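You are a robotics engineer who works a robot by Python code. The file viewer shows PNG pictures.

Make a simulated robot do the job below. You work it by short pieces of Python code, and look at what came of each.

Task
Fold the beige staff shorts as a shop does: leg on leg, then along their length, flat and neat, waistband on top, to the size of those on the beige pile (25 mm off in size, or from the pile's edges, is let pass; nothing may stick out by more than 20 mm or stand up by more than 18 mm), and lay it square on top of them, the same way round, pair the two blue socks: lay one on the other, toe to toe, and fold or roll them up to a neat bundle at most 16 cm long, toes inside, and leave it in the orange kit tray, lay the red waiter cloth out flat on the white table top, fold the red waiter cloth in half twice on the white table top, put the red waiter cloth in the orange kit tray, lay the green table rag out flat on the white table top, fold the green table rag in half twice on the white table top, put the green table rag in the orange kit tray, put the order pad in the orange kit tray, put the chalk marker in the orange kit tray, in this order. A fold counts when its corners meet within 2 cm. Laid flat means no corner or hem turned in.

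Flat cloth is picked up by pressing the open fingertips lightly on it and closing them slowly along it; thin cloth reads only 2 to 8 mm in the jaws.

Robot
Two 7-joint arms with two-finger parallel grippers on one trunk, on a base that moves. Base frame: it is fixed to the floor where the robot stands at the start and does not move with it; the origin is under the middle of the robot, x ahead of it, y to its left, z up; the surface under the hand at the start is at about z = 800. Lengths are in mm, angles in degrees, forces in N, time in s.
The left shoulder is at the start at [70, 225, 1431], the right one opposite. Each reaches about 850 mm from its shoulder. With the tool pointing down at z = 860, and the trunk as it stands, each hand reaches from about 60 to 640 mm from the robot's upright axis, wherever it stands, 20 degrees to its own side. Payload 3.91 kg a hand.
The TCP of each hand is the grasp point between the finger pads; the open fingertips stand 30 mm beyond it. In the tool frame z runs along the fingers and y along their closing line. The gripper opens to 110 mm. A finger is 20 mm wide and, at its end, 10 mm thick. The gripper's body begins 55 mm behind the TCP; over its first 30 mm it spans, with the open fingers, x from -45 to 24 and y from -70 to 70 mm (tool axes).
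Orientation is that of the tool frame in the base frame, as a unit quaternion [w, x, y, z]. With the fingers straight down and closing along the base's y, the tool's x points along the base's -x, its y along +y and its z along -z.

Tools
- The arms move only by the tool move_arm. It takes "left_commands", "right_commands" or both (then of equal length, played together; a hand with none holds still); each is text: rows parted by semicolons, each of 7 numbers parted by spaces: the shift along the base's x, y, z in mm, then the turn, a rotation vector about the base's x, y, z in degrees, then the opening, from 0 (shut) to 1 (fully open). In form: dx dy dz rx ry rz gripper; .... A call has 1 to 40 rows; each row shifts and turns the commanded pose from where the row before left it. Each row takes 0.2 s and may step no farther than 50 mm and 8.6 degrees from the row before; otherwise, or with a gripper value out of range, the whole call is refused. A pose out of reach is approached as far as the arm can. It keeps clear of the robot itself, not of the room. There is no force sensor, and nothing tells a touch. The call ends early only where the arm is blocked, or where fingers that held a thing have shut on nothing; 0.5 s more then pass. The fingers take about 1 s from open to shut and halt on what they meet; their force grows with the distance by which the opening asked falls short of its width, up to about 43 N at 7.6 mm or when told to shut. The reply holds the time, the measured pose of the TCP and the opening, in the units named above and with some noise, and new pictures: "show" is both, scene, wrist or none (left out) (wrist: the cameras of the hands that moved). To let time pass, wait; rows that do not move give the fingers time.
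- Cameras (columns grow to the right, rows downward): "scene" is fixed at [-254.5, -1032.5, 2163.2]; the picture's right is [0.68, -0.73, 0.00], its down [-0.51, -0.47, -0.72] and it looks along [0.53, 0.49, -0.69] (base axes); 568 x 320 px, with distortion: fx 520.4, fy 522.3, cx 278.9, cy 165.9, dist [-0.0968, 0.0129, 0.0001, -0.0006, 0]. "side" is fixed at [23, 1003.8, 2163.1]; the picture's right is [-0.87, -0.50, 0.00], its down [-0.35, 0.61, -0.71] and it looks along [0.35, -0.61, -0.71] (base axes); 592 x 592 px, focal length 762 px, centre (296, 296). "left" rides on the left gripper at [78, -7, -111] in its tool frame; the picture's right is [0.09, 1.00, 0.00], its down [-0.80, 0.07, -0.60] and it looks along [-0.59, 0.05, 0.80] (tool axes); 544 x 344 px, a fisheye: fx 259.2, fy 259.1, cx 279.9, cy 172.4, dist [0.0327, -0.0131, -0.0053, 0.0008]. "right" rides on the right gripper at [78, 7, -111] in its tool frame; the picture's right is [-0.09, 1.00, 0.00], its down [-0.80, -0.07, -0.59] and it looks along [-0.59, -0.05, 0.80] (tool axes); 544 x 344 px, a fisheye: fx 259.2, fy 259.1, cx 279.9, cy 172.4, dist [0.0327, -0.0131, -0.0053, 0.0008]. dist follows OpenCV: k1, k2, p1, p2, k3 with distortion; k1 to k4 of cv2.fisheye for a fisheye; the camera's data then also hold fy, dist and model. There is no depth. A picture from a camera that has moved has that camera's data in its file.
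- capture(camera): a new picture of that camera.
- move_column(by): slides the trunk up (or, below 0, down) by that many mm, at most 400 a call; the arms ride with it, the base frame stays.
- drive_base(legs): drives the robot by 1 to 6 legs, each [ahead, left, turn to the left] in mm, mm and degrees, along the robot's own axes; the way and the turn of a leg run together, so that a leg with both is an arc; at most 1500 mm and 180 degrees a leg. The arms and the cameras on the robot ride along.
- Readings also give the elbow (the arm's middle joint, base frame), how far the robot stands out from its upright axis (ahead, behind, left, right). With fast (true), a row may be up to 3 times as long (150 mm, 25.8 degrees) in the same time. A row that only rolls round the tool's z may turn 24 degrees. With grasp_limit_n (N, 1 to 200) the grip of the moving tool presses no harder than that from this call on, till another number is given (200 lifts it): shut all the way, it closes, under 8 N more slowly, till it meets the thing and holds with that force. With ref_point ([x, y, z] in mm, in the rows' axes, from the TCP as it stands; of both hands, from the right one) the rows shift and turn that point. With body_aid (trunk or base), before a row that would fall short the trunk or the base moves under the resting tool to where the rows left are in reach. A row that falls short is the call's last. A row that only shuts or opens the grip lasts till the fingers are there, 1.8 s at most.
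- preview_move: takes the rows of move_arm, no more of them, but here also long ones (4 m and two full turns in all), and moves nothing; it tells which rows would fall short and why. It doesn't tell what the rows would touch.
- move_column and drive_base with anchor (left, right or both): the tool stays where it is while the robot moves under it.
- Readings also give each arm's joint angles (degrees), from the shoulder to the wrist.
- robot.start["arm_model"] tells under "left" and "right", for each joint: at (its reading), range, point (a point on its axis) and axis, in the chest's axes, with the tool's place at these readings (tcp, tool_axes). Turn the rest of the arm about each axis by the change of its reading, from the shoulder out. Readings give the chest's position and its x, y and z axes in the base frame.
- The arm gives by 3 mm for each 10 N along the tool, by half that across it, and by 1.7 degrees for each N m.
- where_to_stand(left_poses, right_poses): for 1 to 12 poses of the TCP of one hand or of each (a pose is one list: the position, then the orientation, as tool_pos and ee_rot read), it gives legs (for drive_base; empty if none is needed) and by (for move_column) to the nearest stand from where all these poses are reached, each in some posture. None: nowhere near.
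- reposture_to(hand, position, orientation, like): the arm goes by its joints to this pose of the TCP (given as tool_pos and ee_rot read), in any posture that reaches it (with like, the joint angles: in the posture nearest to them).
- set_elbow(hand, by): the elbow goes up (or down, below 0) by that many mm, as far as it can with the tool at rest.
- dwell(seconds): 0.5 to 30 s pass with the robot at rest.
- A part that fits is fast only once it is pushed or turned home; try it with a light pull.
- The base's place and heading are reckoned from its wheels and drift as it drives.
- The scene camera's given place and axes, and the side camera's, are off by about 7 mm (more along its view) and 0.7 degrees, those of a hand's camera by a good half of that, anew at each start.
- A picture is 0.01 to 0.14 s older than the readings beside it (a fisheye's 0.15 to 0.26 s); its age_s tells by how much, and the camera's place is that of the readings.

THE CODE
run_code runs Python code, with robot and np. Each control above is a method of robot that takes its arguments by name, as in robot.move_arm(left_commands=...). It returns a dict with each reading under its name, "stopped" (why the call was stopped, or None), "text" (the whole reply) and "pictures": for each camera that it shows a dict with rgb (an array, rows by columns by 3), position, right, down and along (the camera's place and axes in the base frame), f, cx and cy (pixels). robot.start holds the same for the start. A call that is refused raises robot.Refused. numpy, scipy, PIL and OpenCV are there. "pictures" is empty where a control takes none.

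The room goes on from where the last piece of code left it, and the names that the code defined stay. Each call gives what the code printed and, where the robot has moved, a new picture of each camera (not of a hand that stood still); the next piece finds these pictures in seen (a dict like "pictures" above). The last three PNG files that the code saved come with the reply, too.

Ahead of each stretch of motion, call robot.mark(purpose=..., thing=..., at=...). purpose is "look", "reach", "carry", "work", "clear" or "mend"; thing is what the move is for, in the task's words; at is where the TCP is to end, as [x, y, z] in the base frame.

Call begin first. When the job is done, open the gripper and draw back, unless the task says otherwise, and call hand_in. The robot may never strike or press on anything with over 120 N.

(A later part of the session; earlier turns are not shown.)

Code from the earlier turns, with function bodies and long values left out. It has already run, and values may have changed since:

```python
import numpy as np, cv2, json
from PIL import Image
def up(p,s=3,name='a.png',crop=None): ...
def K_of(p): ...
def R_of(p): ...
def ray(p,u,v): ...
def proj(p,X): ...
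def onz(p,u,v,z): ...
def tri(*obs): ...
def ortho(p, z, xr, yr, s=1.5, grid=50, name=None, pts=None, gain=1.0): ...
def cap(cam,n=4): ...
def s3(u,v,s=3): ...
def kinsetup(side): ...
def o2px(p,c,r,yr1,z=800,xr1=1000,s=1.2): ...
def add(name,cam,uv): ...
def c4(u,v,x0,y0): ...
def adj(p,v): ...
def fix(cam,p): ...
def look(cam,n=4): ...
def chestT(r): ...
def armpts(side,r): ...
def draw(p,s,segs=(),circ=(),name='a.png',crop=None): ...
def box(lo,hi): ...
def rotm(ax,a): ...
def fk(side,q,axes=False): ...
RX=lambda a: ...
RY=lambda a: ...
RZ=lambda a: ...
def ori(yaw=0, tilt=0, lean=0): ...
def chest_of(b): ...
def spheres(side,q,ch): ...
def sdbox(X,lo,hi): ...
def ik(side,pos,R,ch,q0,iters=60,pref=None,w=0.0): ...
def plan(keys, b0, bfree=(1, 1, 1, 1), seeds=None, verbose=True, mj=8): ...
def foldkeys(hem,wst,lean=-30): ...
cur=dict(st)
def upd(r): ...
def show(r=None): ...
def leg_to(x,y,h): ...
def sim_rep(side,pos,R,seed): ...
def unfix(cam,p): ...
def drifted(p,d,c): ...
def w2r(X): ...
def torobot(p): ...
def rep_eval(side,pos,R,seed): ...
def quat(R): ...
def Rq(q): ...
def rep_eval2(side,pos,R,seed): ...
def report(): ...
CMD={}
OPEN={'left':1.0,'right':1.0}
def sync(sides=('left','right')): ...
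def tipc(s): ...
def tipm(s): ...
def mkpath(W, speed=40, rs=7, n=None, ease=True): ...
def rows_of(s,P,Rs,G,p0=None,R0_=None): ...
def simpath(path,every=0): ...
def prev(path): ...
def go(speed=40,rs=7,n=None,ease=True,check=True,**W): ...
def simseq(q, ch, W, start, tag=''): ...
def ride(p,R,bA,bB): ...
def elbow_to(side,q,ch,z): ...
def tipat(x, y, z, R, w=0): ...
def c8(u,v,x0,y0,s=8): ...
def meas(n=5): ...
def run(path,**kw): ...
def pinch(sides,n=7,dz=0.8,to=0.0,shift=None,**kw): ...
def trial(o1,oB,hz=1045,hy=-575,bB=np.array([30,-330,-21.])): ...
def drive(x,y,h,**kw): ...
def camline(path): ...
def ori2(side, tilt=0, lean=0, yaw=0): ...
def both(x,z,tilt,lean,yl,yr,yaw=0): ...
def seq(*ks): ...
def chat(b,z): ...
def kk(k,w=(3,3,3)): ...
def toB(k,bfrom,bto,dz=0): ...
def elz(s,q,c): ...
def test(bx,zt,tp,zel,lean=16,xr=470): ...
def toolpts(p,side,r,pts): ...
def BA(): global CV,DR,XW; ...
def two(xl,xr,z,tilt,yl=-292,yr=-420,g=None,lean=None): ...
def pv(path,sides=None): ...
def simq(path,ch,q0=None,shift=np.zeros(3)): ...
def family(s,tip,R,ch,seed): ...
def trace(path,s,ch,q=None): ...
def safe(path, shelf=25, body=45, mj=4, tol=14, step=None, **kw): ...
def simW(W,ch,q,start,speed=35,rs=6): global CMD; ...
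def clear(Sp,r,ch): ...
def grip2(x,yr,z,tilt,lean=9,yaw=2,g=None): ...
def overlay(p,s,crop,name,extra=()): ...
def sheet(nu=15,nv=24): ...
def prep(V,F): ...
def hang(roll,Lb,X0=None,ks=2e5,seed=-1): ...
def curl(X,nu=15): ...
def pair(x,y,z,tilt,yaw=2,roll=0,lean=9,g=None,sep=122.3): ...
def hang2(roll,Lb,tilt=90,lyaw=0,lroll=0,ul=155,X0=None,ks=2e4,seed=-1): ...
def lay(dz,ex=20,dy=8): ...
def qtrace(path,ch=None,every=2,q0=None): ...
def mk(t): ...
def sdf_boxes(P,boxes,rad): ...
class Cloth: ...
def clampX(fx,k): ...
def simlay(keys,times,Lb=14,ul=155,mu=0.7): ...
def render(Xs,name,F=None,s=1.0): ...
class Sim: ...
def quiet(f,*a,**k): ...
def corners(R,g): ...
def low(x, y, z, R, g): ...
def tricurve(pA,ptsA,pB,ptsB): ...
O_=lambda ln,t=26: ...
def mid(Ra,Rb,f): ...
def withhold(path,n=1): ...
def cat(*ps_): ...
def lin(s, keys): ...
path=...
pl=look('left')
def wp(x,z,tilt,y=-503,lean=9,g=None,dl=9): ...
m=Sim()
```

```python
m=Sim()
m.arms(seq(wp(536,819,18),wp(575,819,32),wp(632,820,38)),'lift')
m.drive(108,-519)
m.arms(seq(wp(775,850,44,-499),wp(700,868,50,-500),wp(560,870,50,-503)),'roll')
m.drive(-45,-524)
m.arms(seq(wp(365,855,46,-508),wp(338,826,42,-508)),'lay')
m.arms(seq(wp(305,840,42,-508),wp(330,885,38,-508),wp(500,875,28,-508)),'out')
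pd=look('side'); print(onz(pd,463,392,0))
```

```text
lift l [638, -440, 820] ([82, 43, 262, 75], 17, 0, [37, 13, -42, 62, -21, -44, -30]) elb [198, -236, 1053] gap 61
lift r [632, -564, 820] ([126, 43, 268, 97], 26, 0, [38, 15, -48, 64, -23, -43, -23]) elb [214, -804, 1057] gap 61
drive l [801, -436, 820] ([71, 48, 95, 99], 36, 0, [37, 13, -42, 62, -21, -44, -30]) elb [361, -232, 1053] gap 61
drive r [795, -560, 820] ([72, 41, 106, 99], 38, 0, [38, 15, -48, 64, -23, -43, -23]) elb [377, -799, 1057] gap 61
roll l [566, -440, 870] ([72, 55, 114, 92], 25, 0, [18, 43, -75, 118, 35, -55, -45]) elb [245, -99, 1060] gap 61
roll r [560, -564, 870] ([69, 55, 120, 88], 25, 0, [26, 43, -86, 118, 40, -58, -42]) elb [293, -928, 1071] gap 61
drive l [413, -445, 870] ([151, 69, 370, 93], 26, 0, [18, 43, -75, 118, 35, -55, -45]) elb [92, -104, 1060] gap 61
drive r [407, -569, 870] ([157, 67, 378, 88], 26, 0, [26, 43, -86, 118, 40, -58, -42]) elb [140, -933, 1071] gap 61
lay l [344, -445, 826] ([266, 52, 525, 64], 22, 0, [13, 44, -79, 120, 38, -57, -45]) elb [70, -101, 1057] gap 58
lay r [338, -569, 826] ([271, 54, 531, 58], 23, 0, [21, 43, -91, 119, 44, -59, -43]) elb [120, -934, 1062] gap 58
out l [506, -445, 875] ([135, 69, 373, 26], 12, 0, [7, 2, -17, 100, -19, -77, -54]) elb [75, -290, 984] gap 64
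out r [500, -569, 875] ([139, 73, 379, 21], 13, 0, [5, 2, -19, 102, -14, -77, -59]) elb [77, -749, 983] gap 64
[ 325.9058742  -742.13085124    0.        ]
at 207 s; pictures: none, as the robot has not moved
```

```python
robot.mark(purpose='mend',thing='beige staff shorts',at=[783,-432,844])
k=wp(536,819,14); k['right']=((536,-564,819),ori2('right',28,9,1.5),None)
path=mkpath(seq(k,wp(575,819,32),wp(632,820,38)),speed=[14,20,22],rs=6); print(simq(path,chestT(cur)))
r=safe(path,step=6); report()
r=drive(108,-519,1.5); report()
pl=look('left'); pd=look('side'); ps=look('scene')
ortho(pd,807,(260,880),(-700,-240),1.7,50,'b.png',gain=1.2); up(pl,2,'a.png')
```

```text
{'left': ([81, 43, 262, 76], 17, 0, [37, 13, -42, 62, -21, -44, -31]), 'right': ([131, 43, 268, 99], 38, 0, [39, 15, -49, 64, -23, -44, -22])}
left tip [ 559.4 -438.5  819.9] err [-0.6  1.5  0.9] w 7.3 q [28, 11, -27, 74, -44, -61, -22]
right tip [ 552.5 -563.8  819.6] err [0.2 0.2 0.6] w 6.7 q [29, 19, -42, 81, -35, -55, -14]
left tip [ 638.1 -438.5  819.8] err [ 0.2  1.7 -0.1] w 7.3 q [36, 13, -41, 64, -22, -44, -31]
right tip [ 632.1 -563.1  820. ] err [ 0.1  0.9 -0. ] w 6.7 q [38, 16, -49, 66, -23, -44, -22]
left shelf,table,wall,body [129, 45, 266, 99] elbow [190.0, -238.0, 1048.0]
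right shelf,table,wall,body [131, 45, 271, 99] elbow [214.0, -811.0, 1057.0]
arms 61
left [778.4, -429.5, 843.6] w 7.3 q [35.7, 13.3, -41.0, 63.8, -21.7, -44.4, -31.1]
right [772.0, -563.3, 843.6] w 6.7 q [38.1, 16.0, -48.8, 66.1, -22.6, -44.3, -21.9]
base [99.5, -523.7, 1.8] chest [108.7, -520.6, 1279.0] t 214.3
left shelf,table,wall,body [77, 45, 107, 99] elbow [349.0, -232.0, 1048.0]
right shelf,table,wall,body [70, 45, 114, 99] elbow [372.0, -806.0, 1057.0]
arms 61
at 214 s; pictures: scene, right, left, side, b.png, a.png
```

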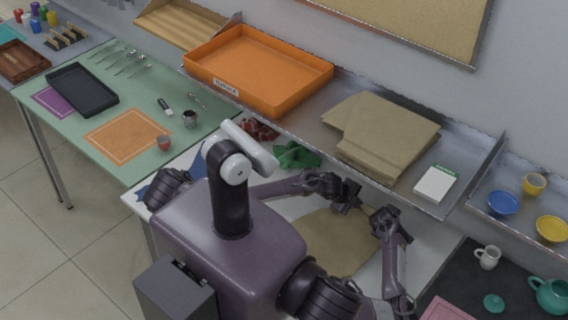

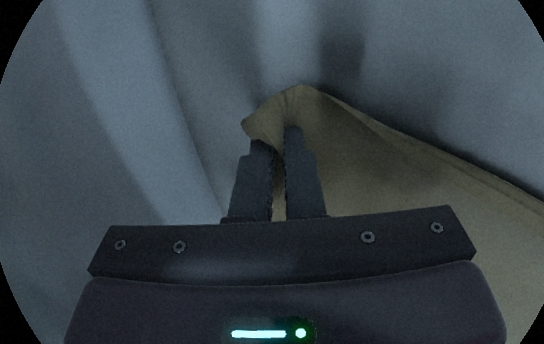

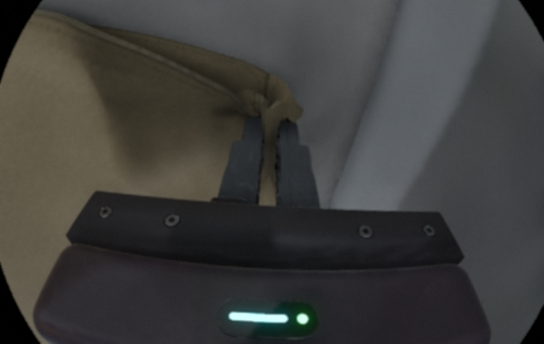

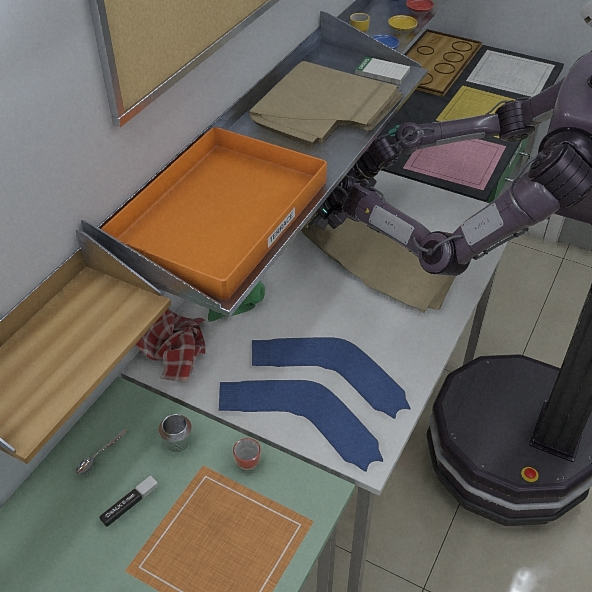

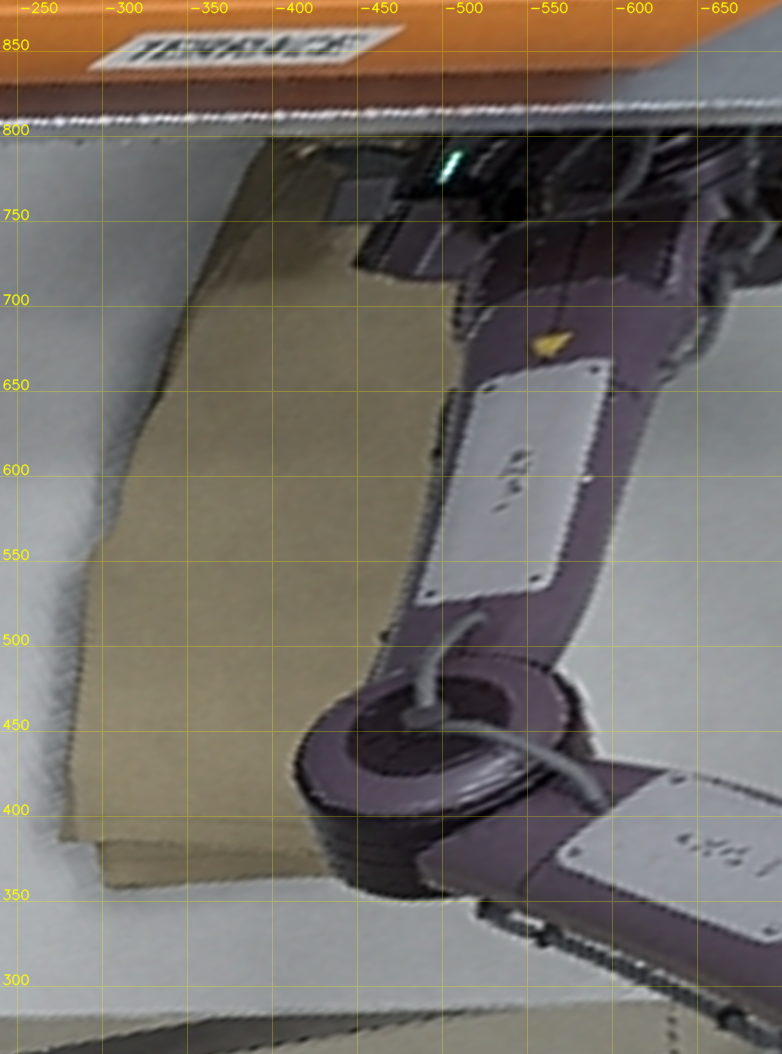

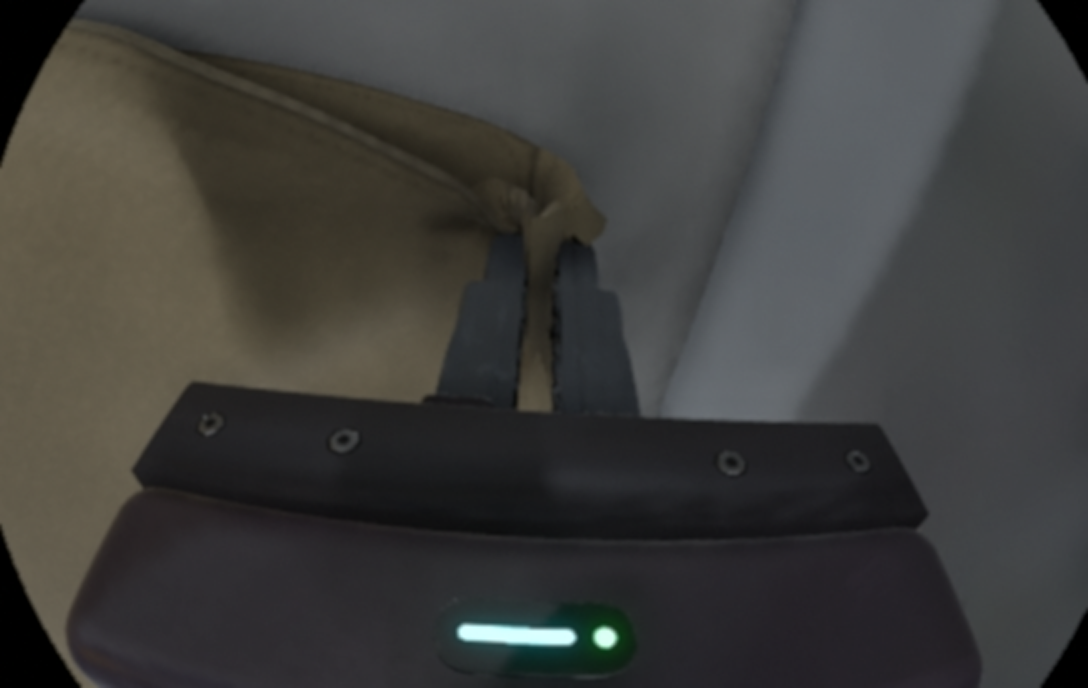

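```python
pr=look('right',6); ps=look('scene',6)
ortho(ps,807,(260,880),(-700,-240),1.7,50,'a.png',gain=1.2); ortho(pr,806,(300,860),(-700,-400),1.9,50,'b.png',gain=2.0)
print(tipm('left'),tipm('right'))
Ra=CMD['left'][1]
for t,ln,yw in ((20,0,0),(12,-8,0),(20,-10,0)):
    Rb=ori(yw,t,ln); m=Sim(); print(t,ln)
    m.arms({'left':[((802,-435,820),Ra,.2),((830,-432,838),Ra,.22),((790,-420,880),Ra,.3),((600,-350,885),mid(Ra,Rb,.4),.4),((410,-290,860),Rb,.4)]})
    m.arms({'left':[((402,-285,804),Rb,.4),((380,-315,850),Rb,0),((376,-320,812),Rb,0)]})
```

```text
[ 796.70511527 -433.96290964  820.25465373] [ 790.13388714 -558.10801666  820.27178862]
20 0
 l [410, -290, 860] ([27, 43, 76, 25], 5, 0, [-41, -3, 8, 139, -27, -77, 18]) elb [-18, -314, 1039] gap 292
 l [376, -320, 812] ([236, 78, 485, 50], 3, 0, [-45, 31, -14, 135, -1, -66, 32]) elb [-11, -151, 1081] gap 303
12 -8
 l [410, -290, 860] ([25, 43, 75, -36], 0, 0, [-31, -23, 13, 136, -5, -92, -19]) elb [40, -413, 1031] gap 294
 l [376, -320, 812] ([206, 74, 469, -59], 0, 0, [-41, -20, -1, 133, 27, -79, -41]) elb [-3, -404, 1053] gap 299
20 -10
 l [410, -290, 860] ([26, 43, 75, -38], 0, 0, [-29, -23, 2, 136, 61, -85, -78]) elb [50, -416, 1028] gap 298
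 l [376, -320, 812] ([211, 77, 481, -37], 0, 24, [-28, -23, -2, 130, 84, -82, -97]) elb [55, -417, 1026] gap 297
at 214 s; pictures: a.png, b.png
```

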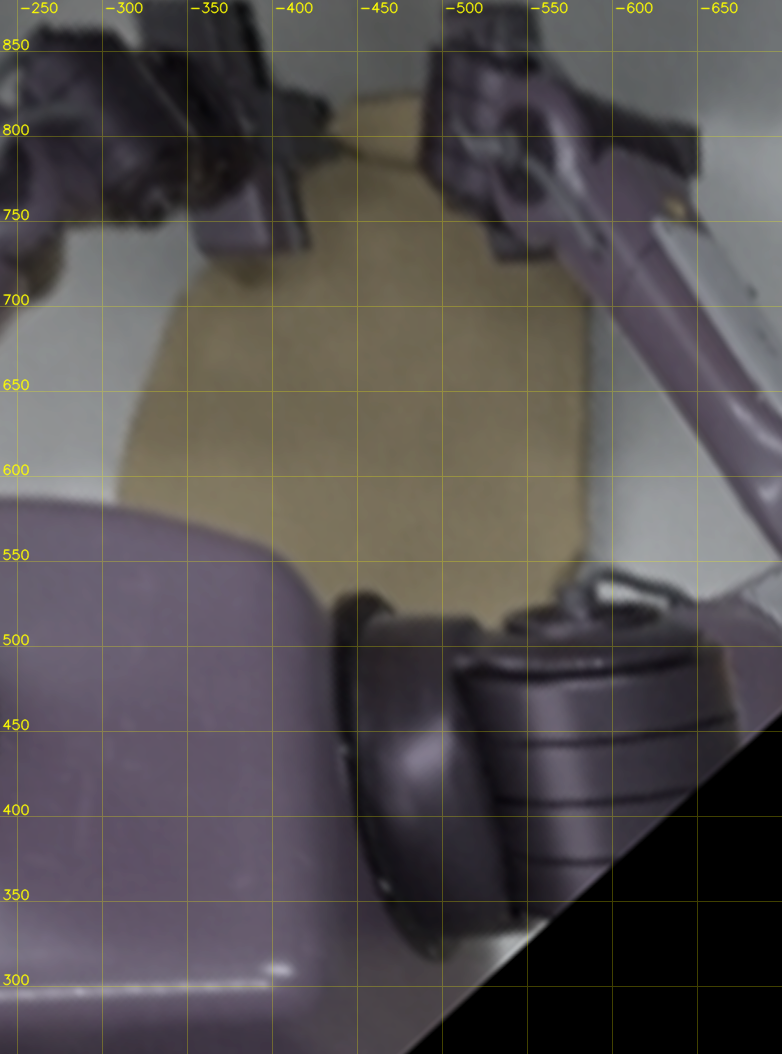

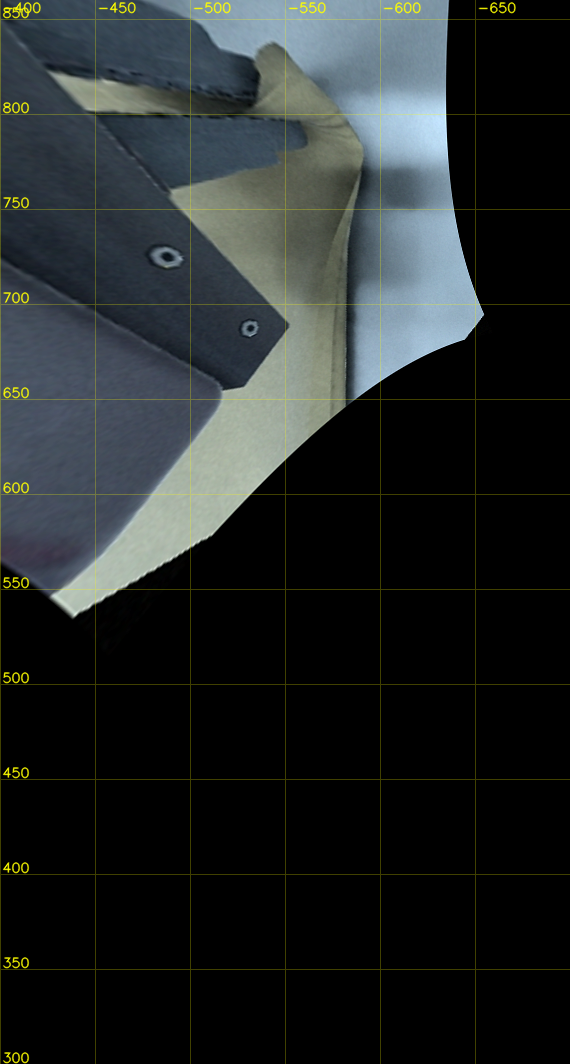

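```python
def hp(x,z,tilt,yl,yr,lean=10,g=None,dl=0,yaw=0):
    return {'left':((x+dl,yl,z),ori2('left',tilt,lean,yaw),g),'right':((x,yr,z),ori2('right',tilt,lean,yaw),g)}
for bx in (-130,-190):
    print('----',bx)
    m=Sim()
    m.arms(seq(hp(791,820,38,-434,-558,9,.2,6,1.8),hp(824,838,40,-432,-559,9,.22,0,1.8),hp(790,866,42,-425,-565,9,.3,0,1.8),hp(bx+780,870,30,-385,-620,10,.45,0,1.8)),'rel')
    quiet(m.drive,bx,-435,0)
    m.rep('drv')
    m.arms(seq(hp(400,860,18,-290,-535,10,.45)),'hov')
    m.arms(seq(hp(378,830,5,-290,-535,10,.45),hp(378,804,5,-290,-535,10,.45)),'pinch')
    m.arms(seq(hp(400,850,15,-310,-535),hp(bx+640,870,30,-310,-535)),'roll')
    m.drive(60,-435,0)
    m.arms(seq(hp(735,830,35,-310,-535)),'lay')
```

```text
---- -130
rel l [650, -385, 870] ([45, 43, 82, 99], 29, 0, [14, 20, -19, 99, -55, -62, -13]) elb [247, -197, 1008] gap 169
rel r [650, -620, 870] ([33, 43, 82, 99], 27, 0, [19, 27, -28, 100, -56, -58, -2]) elb [286, -870, 1029] gap 169
drv l [425, -314, 870] ([206, 99, 461, 99], [14, 20, -19, 99, -55, -62, -13]) elb [28, -113, 1008] gap 169
drv r [417, -549, 870] ([207, 99, 465, 99], [19, 27, -28, 100, -56, -58, -2]) elb [46, -787, 1029] gap 169
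hov l [400, -290, 860] ([202, 99, 457, 99], 0, 0, [25, 24, -22, 92, -83, -55, 15]) elb [75, -94, 1036] gap 180
hov r [400, -535, 860] ([205, 99, 457, 99], 0, 0, [25, 16, -21, 90, -84, -63, 14]) elb [80, -735, 1025] gap 180
pinch l [378, -290, 804] ([186, 74, 452, 99], 0, 0, [39, 31, -47, 78, -79, -36, 24]) elb [118, -67, 1083] gap 182
pinch r [378, -535, 804] ([182, 74, 452, 99], 0, 0, [41, 25, -49, 77, -79, -39, 27]) elb [133, -772, 1079] gap 182
roll l [510, -310, 870] ([140, 88, 373, 99], 4, 0, [44, 30, -50, 79, -52, -41, 5]) elb [136, -72, 1096] gap 161
roll r [510, -535, 870] ([140, 88, 373, 99], 4, 0, [45, 28, -51, 78, -52, -43, 7]) elb [142, -786, 1097] gap 161
drive l [700, -310, 870] ([2, 99, 185, 99], 32, 0, [44, 30, -50, 79, -52, -41, 5]) elb [326, -72, 1096] gap 161
drive r [700, -535, 870] ([0, 99, 183, 99], 32, 0, [45, 28, -51, 78, -52, -43, 7]) elb [332, -786, 1097] gap 161
lay l [735, -310, 830] ([8, 58, 159, 99], 35, 0, [44, 28, -56, 70, -36, -36, -6]) elb [328, -83, 1091] gap 154
lay r [735, -535, 830] ([8, 58, 159, 99], 35, 0, [45, 25, -58, 69, -35, -37, -5]) elb [335, -770, 1091] gap 154
---- -190
rel l [590, -385, 870] ([49, 43, 86, 99], 28, 0, [4, 24, -17, 111, -56, -64, -9]) elb [198, -178, 1005] gap 183
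rel r [590, -620, 870] ([40, 43, 86, 99], 27, 0, [10, 32, -27, 112, -56, -60, 3]) elb [245, -895, 1028] gap 183
drv l [305, -312, 870] ([306, 99, 578, 99], [4, 24, -17, 111, -56, -64, -9]) elb [-81, -92, 1005] gap 183
drv r [297, -547, 870] ([310, 99, 584, 99], [10, 32, -27, 112, -56, -60, 3]) elb [-57, -810, 1028] gap 183
hov l [400, -290, 860] ([205, 99, 457, 99], 7, 0, [29, 11, -9, 77, -77, -67, -7]) elb [41, -155, 1031] gap 187
hov r [400, -535, 860] ([205, 99, 457, 99], 9, 0, [34, 15, -24, 75, -74, -60, 4]) elb [59, -729, 1049] gap 187
pinch l [378, -290, 804] ([208, 74, 452, 63], 0, 0, [30, 1, 4, 61, -74, -80, -20]) elb [48, -202, 1030] gap 180
pinch r [378, -535, 804] ([193, 74, 452, 99], 0, 0, [43, 14, -35, 57, -78, -49, 9]) elb [93, -721, 1077] gap 180
roll l [450, -310, 870] ([181, 88, 433, 72], 9, 0, [26, 14, -17, 80, -47, -60, -27]) elb [26, -142, 1025] gap 173
roll r [450, -535, 870] ([181, 88, 433, 99], 5, 0, [38, 24, -40, 78, -52, -49, -3]) elb [65, -769, 1070] gap 173
drive l [700, -310, 870] ([35, 99, 182, 99], 37, 0, [26, 14, -17, 80, -47, -60, -27]) elb [276, -142, 1025] gap 173
drive r [700, -535, 870] ([13, 99, 185, 99], 32, 0, [38, 24, -40, 78, -52, -49, -3]) elb [315, -769, 1070] gap 173
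lay l [735, -310, 830] ([43, 58, 159, 99], 37, 0, [29, 16, -27, 70, -31, -48, -35]) elb [287, -135, 1034] gap 169
lay r [735, -535, 830] ([19, 58, 159, 99], 36, 0, [40, 23, -48, 69, -34, -41, -14]) elb [322, -763, 1073] gap 169
at 214 s; pictures: none, as the robot has not moved
```

```python
robot.mark(purpose='clear',thing='beige staff shorts',at=[600,-385,895])
path=mkpath(seq(hp(791,820,38,-434,-558,9,.2,6,1.8),hp(826,836,41,-432,-559,9,.22,0,1.8),hp(795,866,44,-425,-565,9,.3,0,1.8),hp(700,872,38,-400,-600,10,.4,0,1.8),hp(640,875,32,-370,-625,10,.45,0,1.8)),speed=[1,14,22,35,35],rs=5)
print(len(path['left'][0]),simq(path,chestT(cur)))
r=safe(path,step=7); report()
r=drive(-190,-435,0); report()
pl=look('left'); pr=look('right'); pd=look('side'); ps=look('scene')
ortho(ps,807,(260,880),(-680,-220),1.7,50,'a.png',gain=1.2);ortho(pd,807,(260,880),(-680,-220),1.7,50,'b.png',gain=1.2)
```

```text
13 {'left': ([53, 42, 82, 99], 30, 0, [11, 25, -19, 105, -53, -60, -12]), 'right': ([44, 42, 82, 99], 30, 0, [17, 32, -30, 106, -53, -56, 0])}
left tip [ 791.1 -423.8  866.2] err [ 0.6  0.2 -0.4] w 33.4 q [33, 19, -41, 76, -19, -48, -30]
right tip [ 791.3 -566.7  866.4] err [ 0.8 -0.5 -0.3] w 33.6 q [37, 21, -49, 76, -21, -47, -22]
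left tip [ 640.2 -369.1  874.9] err [ 0.2  0.8 -0.2] w 50.0 q [11, 26, -19, 106, -54, -60, -11]
right tip [ 640.5 -625.5  874.6] err [ 0.4 -0.4 -0.5] w 49.8 q [17, 32, -30, 106, -53, -57, 0]
left shelf,table,wall,body [65, 99, 252, 99] elbow [233.0, -168.0, 1015.0]
right shelf,table,wall,body [60, 99, 251, 99] elbow [275.0, -893.0, 1037.0]
arms 195
left [346.5, -291.7, 899.8] w 50.0 q [10.9, 25.7, -19.0, 105.4, -53.4, -59.8, -10.8]
right [341.5, -558.1, 899.4] w 49.8 q [16.7, 32.4, -29.9, 106.4, -52.6, -56.8, -0.3]
base [-176.9, -436.7, 0.4] chest [-173.7, -436.8, 1279.0] t 220.9
left shelf,table,wall,body [258, 99, 529, 99] elbow [-40.0, -87.0, 1014.0]
right shelf,table,wall,body [263, 99, 535, 99] elbow [-14.0, -813.0, 1036.0]
arms 195
at 221 s; pictures: scene, right, left, side, a.png, b.png
```

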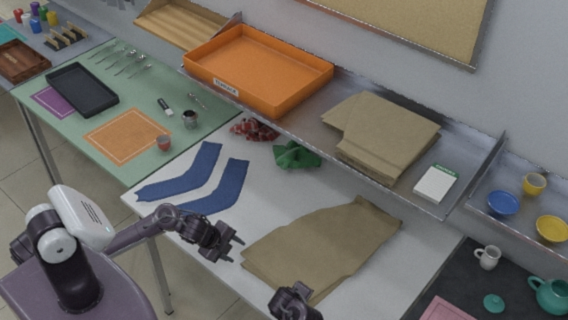

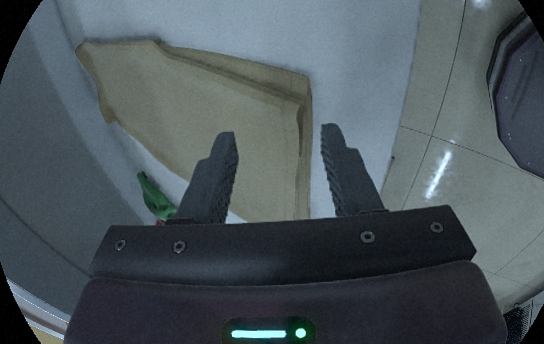

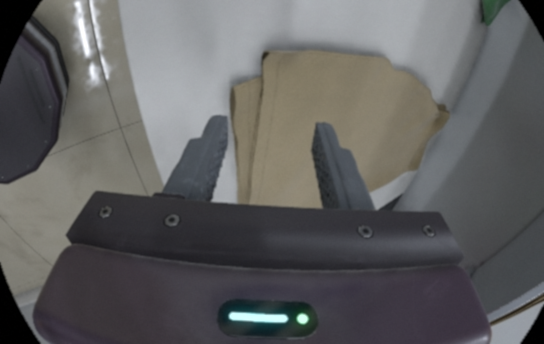

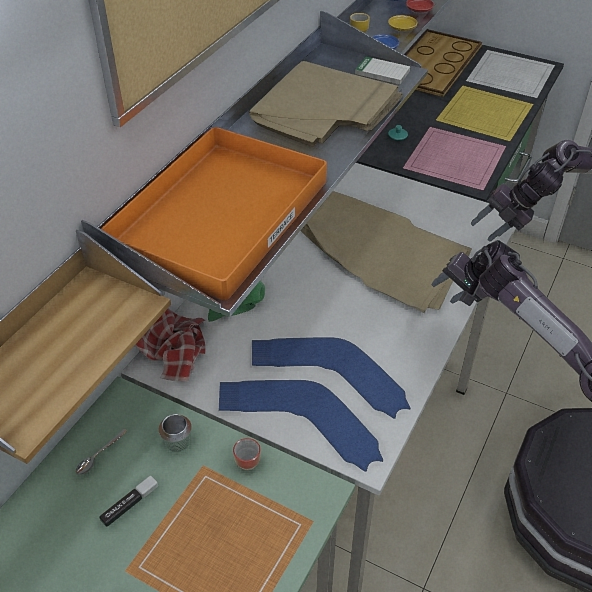

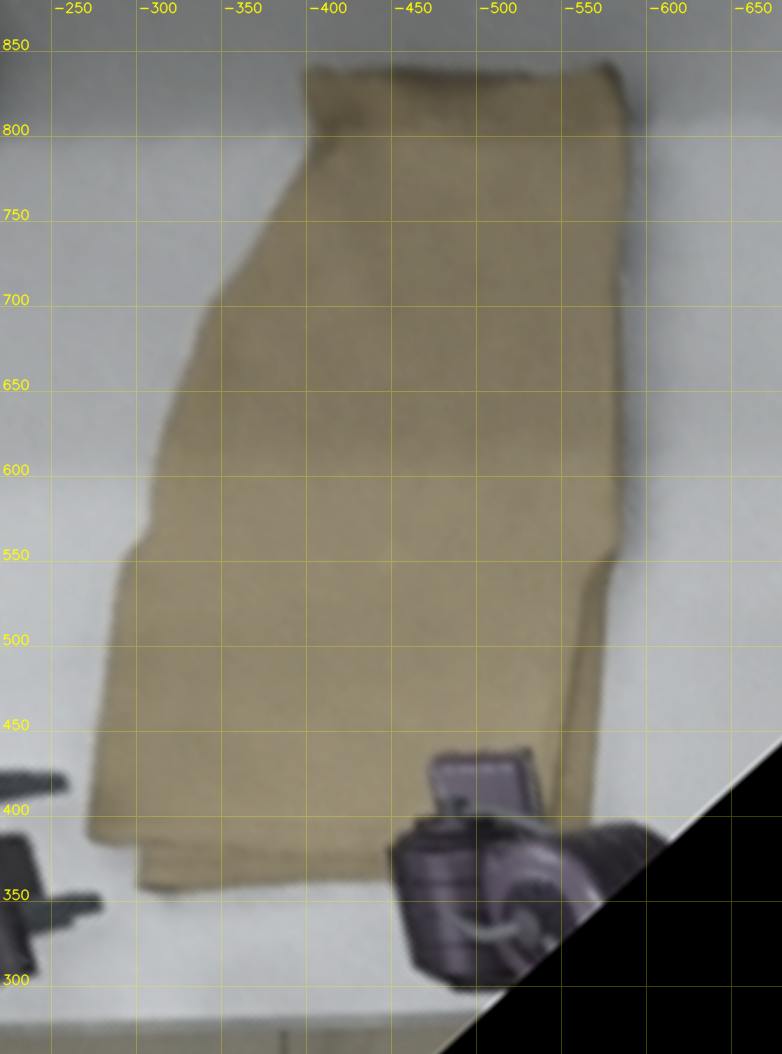

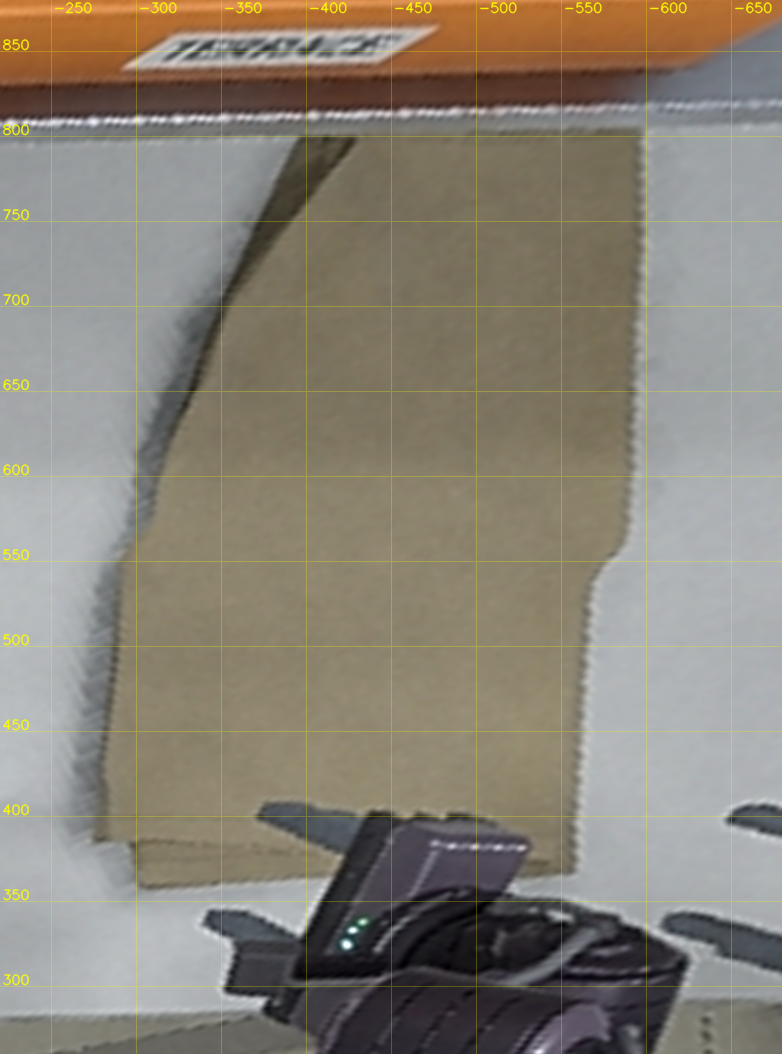

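```python
a=ortho(pl,806,(330,480),(-400,-250),4.4,20,gain=1.2); b=ortho(pr,806,(330,480),(-600,-450),4.4,20,gain=1.7)
Image.fromarray(np.hstack([a,b])).save('a.png')
up(pr,5,'b.png',(130,20,340,200)); up(pl,5,'c.png',(200,30,460,200))
```

```text
at 221 s; pictures: a.png, b.png, c.png
```

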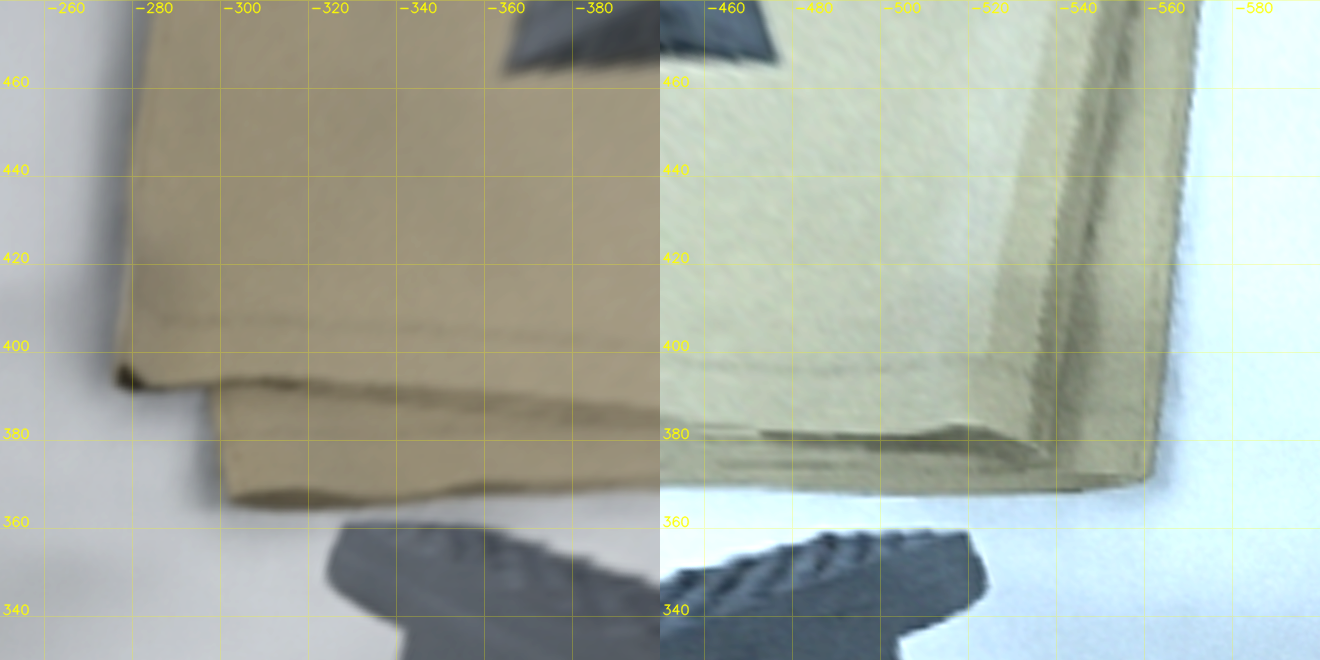

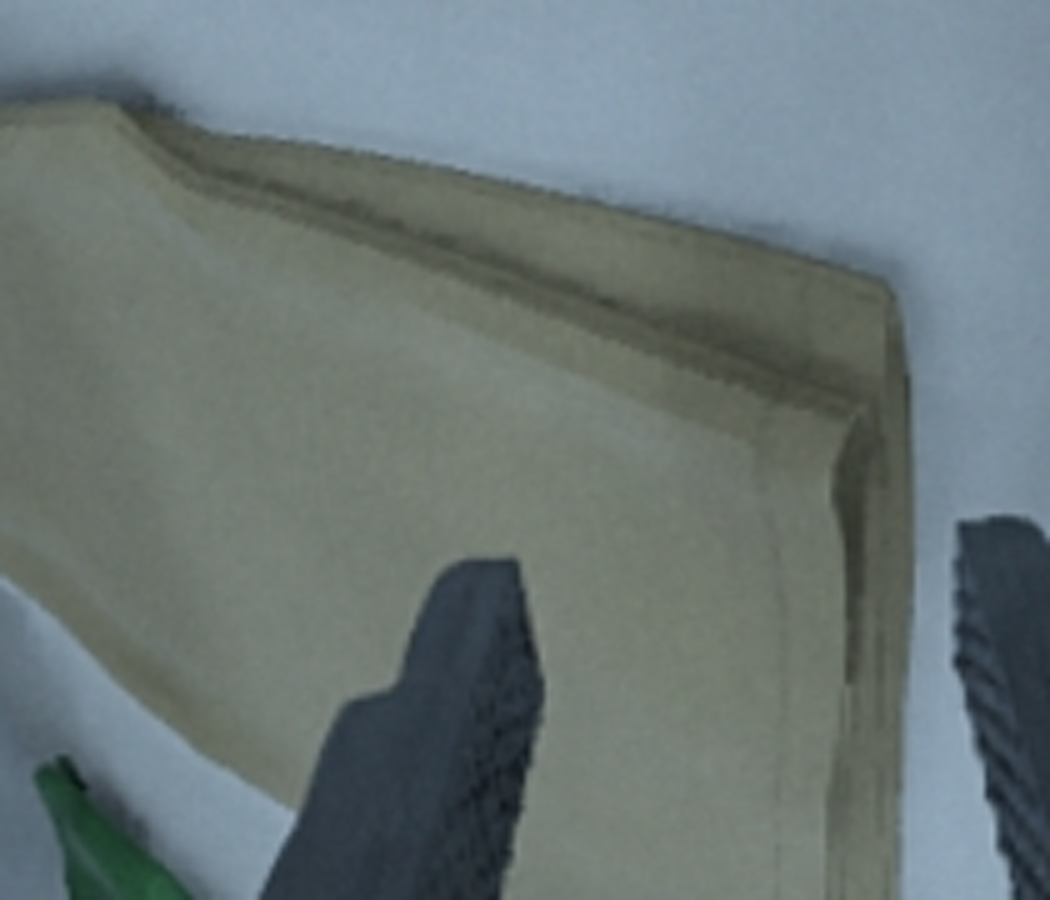

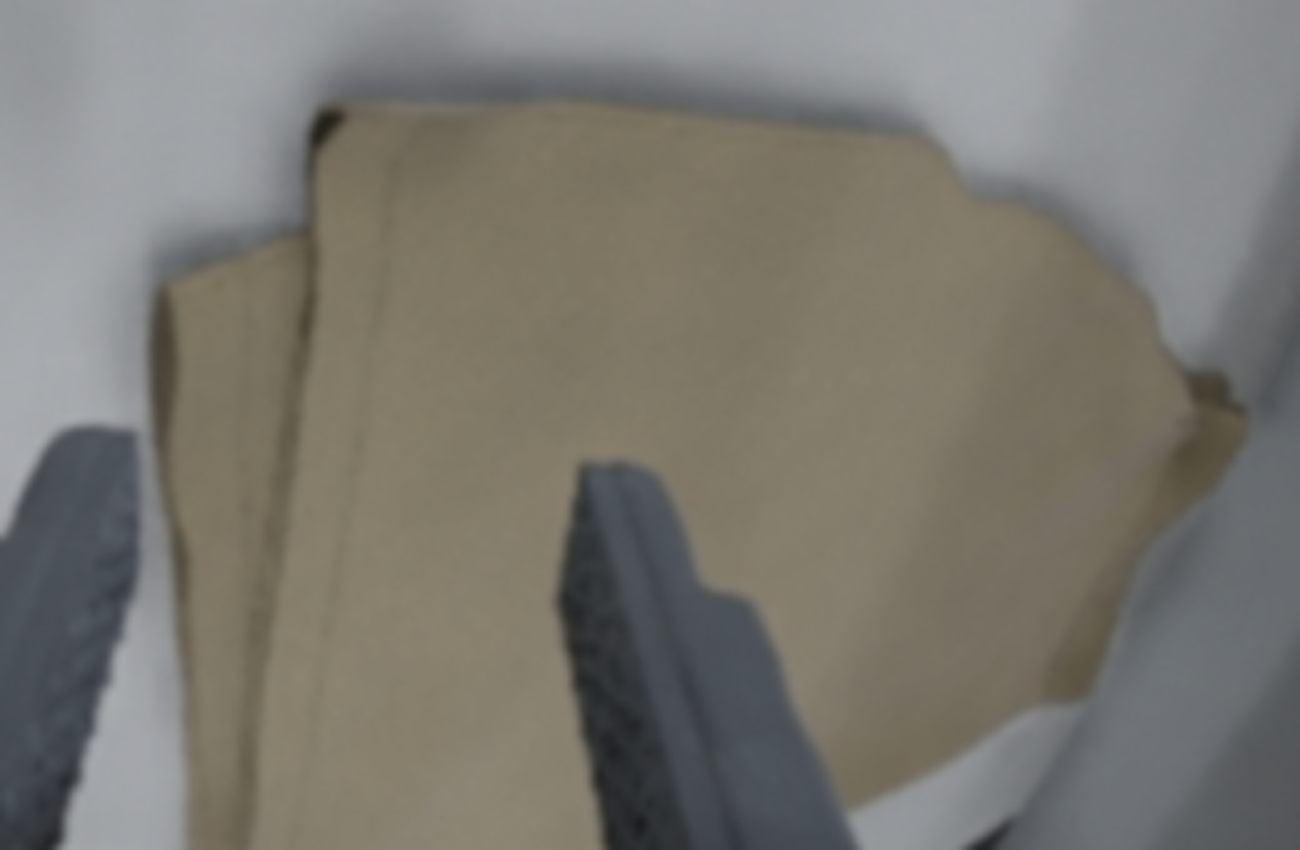

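```python
for ez in (None,995,985):
  for ln in (8,):
    m=Sim(); print(ez,ln)
    quiet(m.arms,{'left':[((410,-285,850),ori2('left',24,ln,0),.4)]})
    if ez: quiet(m.elbow,'left',ez)
    m.arms({'left':[((402,-285,825),ori2('left',4,ln,0),.4),((400,-285,803),ori2('left',3,ln,0),.4)]})
    m.arms({'left':[((395,-300,860),ori2('left',20,ln,0),0),((385,-310,812),ori2('left',10,ln,0),0)]})
for t,ln in((20,0),(25,5)):
    m=Sim(); Rb=ori(0,t,ln); Ra=CMD['right'][1]
    m.arms({'right':[((385,-545,860),mid(Ra,Rb,.6),.4),((400,-535,830),Rb,.35),((402,-532,808),Rb,.35)]})
```

```text
None 8
 l [400, -285, 803] ([191, 75, 426, 97], 0, 0, [37, 6, -6, 52, -77, -73, -12]) elb [88, -180, 1053] gap 218
 l [385, -310, 812] ([197, 77, 432, 75], 0, 0, [26, 4, -6, 70, -72, -76, -14]) elb [41, -190, 1019] gap 188
995 8
 l [400, -285, 803] ([191, 75, 426, 52], 17, 0, [29, -4, 8, 63, -53, -88, -43]) elb [55, -227, 1028] gap 212
 l [385, -310, 812] ([197, 77, 432, 44], 16, 0, [21, -3, 2, 76, -54, -84, -38]) elb [19, -224, 1007] gap 191
985 8
 l [400, -285, 803] ([191, 75, 426, 35], 15, 0, [24, -7, 4, 70, -16, -91, -77]) elb [32, -245, 1016] gap 214
 l [385, -310, 812] ([197, 77, 432, 32], 14, 0, [15, -7, -1, 82, -16, -87, -73]) elb [-11, -247, 997] gap 189
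 r [402, -532, 808] ([243, 79, 492, 71], 28, 0, [18, 6, -23, 82, -23, -77, 45]) elb [6, -683, 1001] gap 131
 r [402, -532, 808] ([247, 72, 501, 75], 30, 0, [13, 8, -21, 86, -21, -69, 45]) elb [-19, -694, 994] gap 145
at 221 s; pictures: none, as the robot has not moved
```

```python
RL=ori2('left',4,8,0); RR=ori(0,8,2)
m=Sim()
H1={'left':[((390,-288,865),ori2('left',27,9,0),.42),((408,-285,845),ori2('left',22,8,0),.4)],'right':[((380,-545,865),mid(CMD['right'][1],ori(0,18,2),.5),.38),((402,-531,845),ori(0,18,2),.3)]}
m.arms(H1); m.elbow('left',997)
m.arms({'left':[((402,-285,822),RL,.4),((400,-285,803),RL,.4)],'right':[((400,-531,822),RR,.3),((400,-531,807),RR,.3)]})
```

```text
l [408, -285, 845] ([215, 95, 458, 99], 18, 0, [25, 17, -17, 82, -65, -62, -10]) elb [31, -127, 1026] gap 132
 r [402, -531, 845] ([233, 99, 489, 59], 24, 0, [18, 1, -14, 85, -30, -84, 45]) elb [7, -660, 1001] gap 132
elbow l [408, -285, 845] ([213, 96, 456, 70], [17, 4, -2, 85, -51, -74, -38]) elb [0, -191, 1000] gap 132
elbow r [402, -531, 845] ([234, 99, 490, 58], [18, 1, -14, 85, -30, -84, 45]) elb [7, -660, 1001] gap 132
 l [400, -285, 803] ([193, 74, 427, 55], 17, 0, [28, -3, 7, 63, -55, -87, -41]) elb [51, -223, 1024] gap 132
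 r [400, -531, 807] ([207, 80, 471, 48], 19, 0, [23, -3, -10, 72, -31, -87, 41]) elb [31, -640, 1012] gap 132
at 221 s; pictures: none, as the robot has not moved
```

```python
robot.mark(purpose='reach',thing='beige staff shorts',at=[398,-281,833])
path=mkpath(H1,speed=25,rs=8.4); r=safe(path)
r=upd(robot.set_elbow(hand='left',by=float(1000-cur['left_elbow'][2]))); sync(['left'])
path=mkpath({'left':[((401,-285,818),RL,.4)],'right':[((400,-531,820),RR,.3)]},speed=15,rs=6); r=safe(path,body=40); report()
pl=look('left'); pr=look('right')
def tipsxy(s): return [tipm(s)+c for c in corners(Rq(cur[s+'_ee_rot']),cur[s+'_grip_width']/110)]
a=ortho(pl,804,(340,460),(-350,-230),5.4,20,gain=1.2,pts=tipsxy('left')); b=ortho(pr,806,(340,460),(-590,-470),5.4,20,gain=1.7,pts=tipsxy('right'))
Image.fromarray(np.hstack([a,b])).save('a.png')
```

```text
left tip [ 407.8 -284.8  845.1] err [-0.3  0.3  0.1] w 44.1 q [24, 18, -17, 84, -66, -62, -10]
right tip [ 401.6 -530.9  845.5] err [-0.4  0.1  0.5] w 34.6 q [18, 1, -14, 86, -29, -84, 44]
left tip [ 401.  -285.5  818. ] err [-0.  -0.7  0.1] w 44.1 q [32, -3, 9, 62, -70, -88, -26]
right tip [ 400.  -530.7  820.2] err [0.1 0.2 0.2] w 34.6 q [23, -4, -8, 75, -30, -90, 40]
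left shelf,table,wall,body [194, 92, 430, 69] elbow [64.0, -221.0, 1035.0]
right shelf,table,wall,body [207, 96, 474, 47] elbow [28.1, -636.0, 1011.0]
arms 134
at 226 s; pictures: scene, right, left, side, a.png
```

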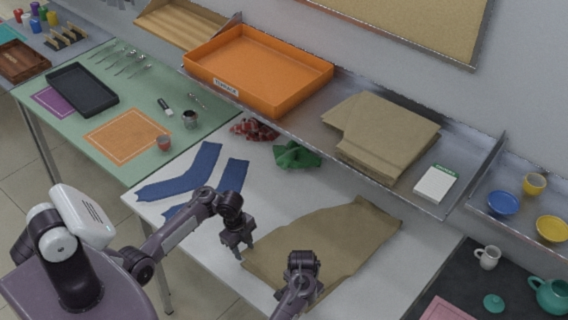

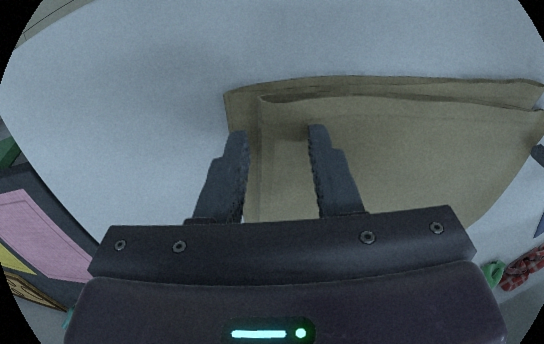

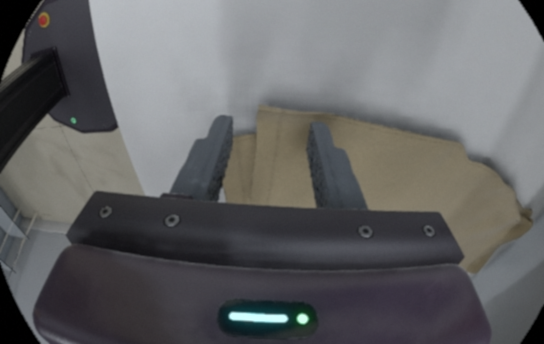

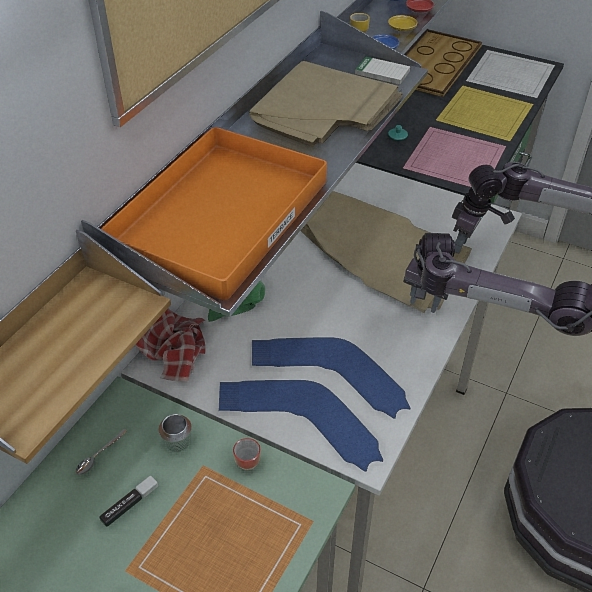

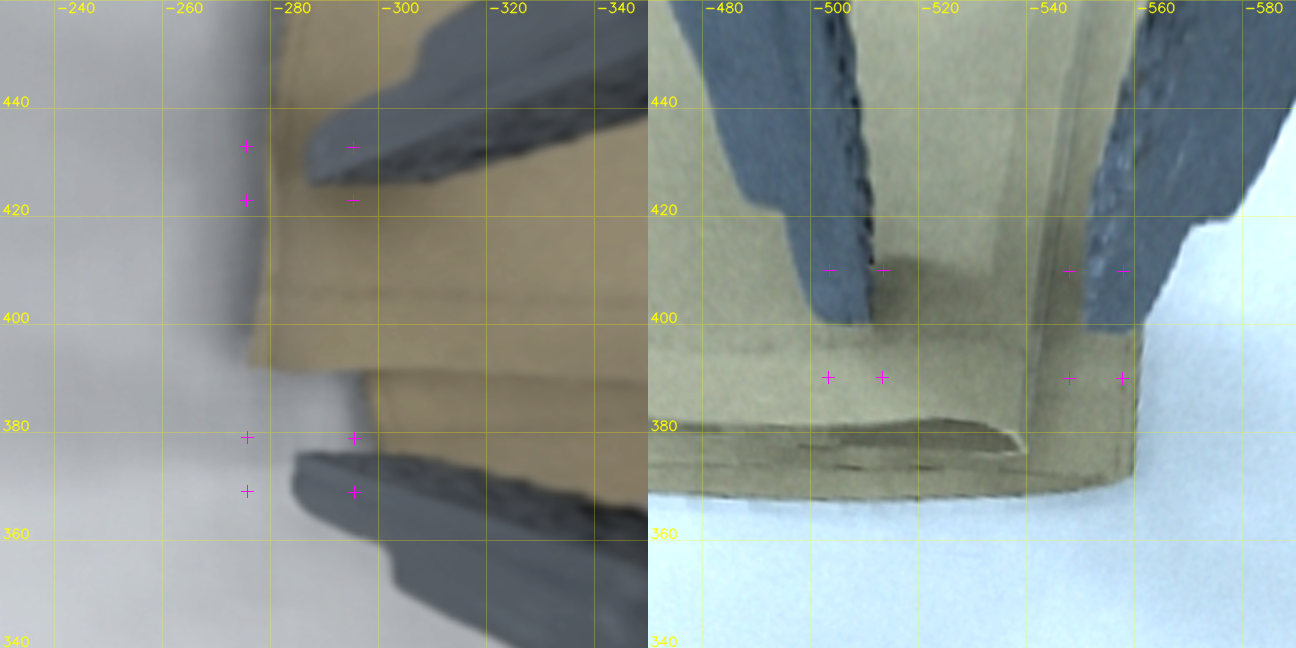

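```python
robot.mark(purpose='work',thing='beige staff shorts',at=[414,-279,832])
pa=lin('left',[((397.5,-283,808),RL,.4,1),((397,-283,802),RL,.4,2),((417,-283,802.3),RL,0,8),(None,None,0,2)])
pb=lin('right',[((400,-532.5,811),RR,.3,1),((400,-532.5,806.2),RR,.3,2),((400,-517,806.2),RR,0,8),(None,None,0,2)])
r=safe({**pa,**pb},body=40)
pl=look('left'); pr=look('right')
Image.fromarray(np.hstack([cv2.resize(p['rgb'][40:200,170:370],None,fx=3.3,fy=3.3,interpolation=cv2.INTER_CUBIC) for p in(pl,pr)])).save('a.png')
```

```text
left tip [ 417.  -283.4  804. ] err [ 0.1 -0.4  1.7] w 2.1 q [35, 1, 2, 55, -64, -81, -30]
right tip [ 400.5 -517.4  809.9] err [ 0.6 -0.4  3.7] w 3.8 q [24, -4, -11, 72, -29, -87, 41]
at 229 s; pictures: scene, right, left, side, a.png
```

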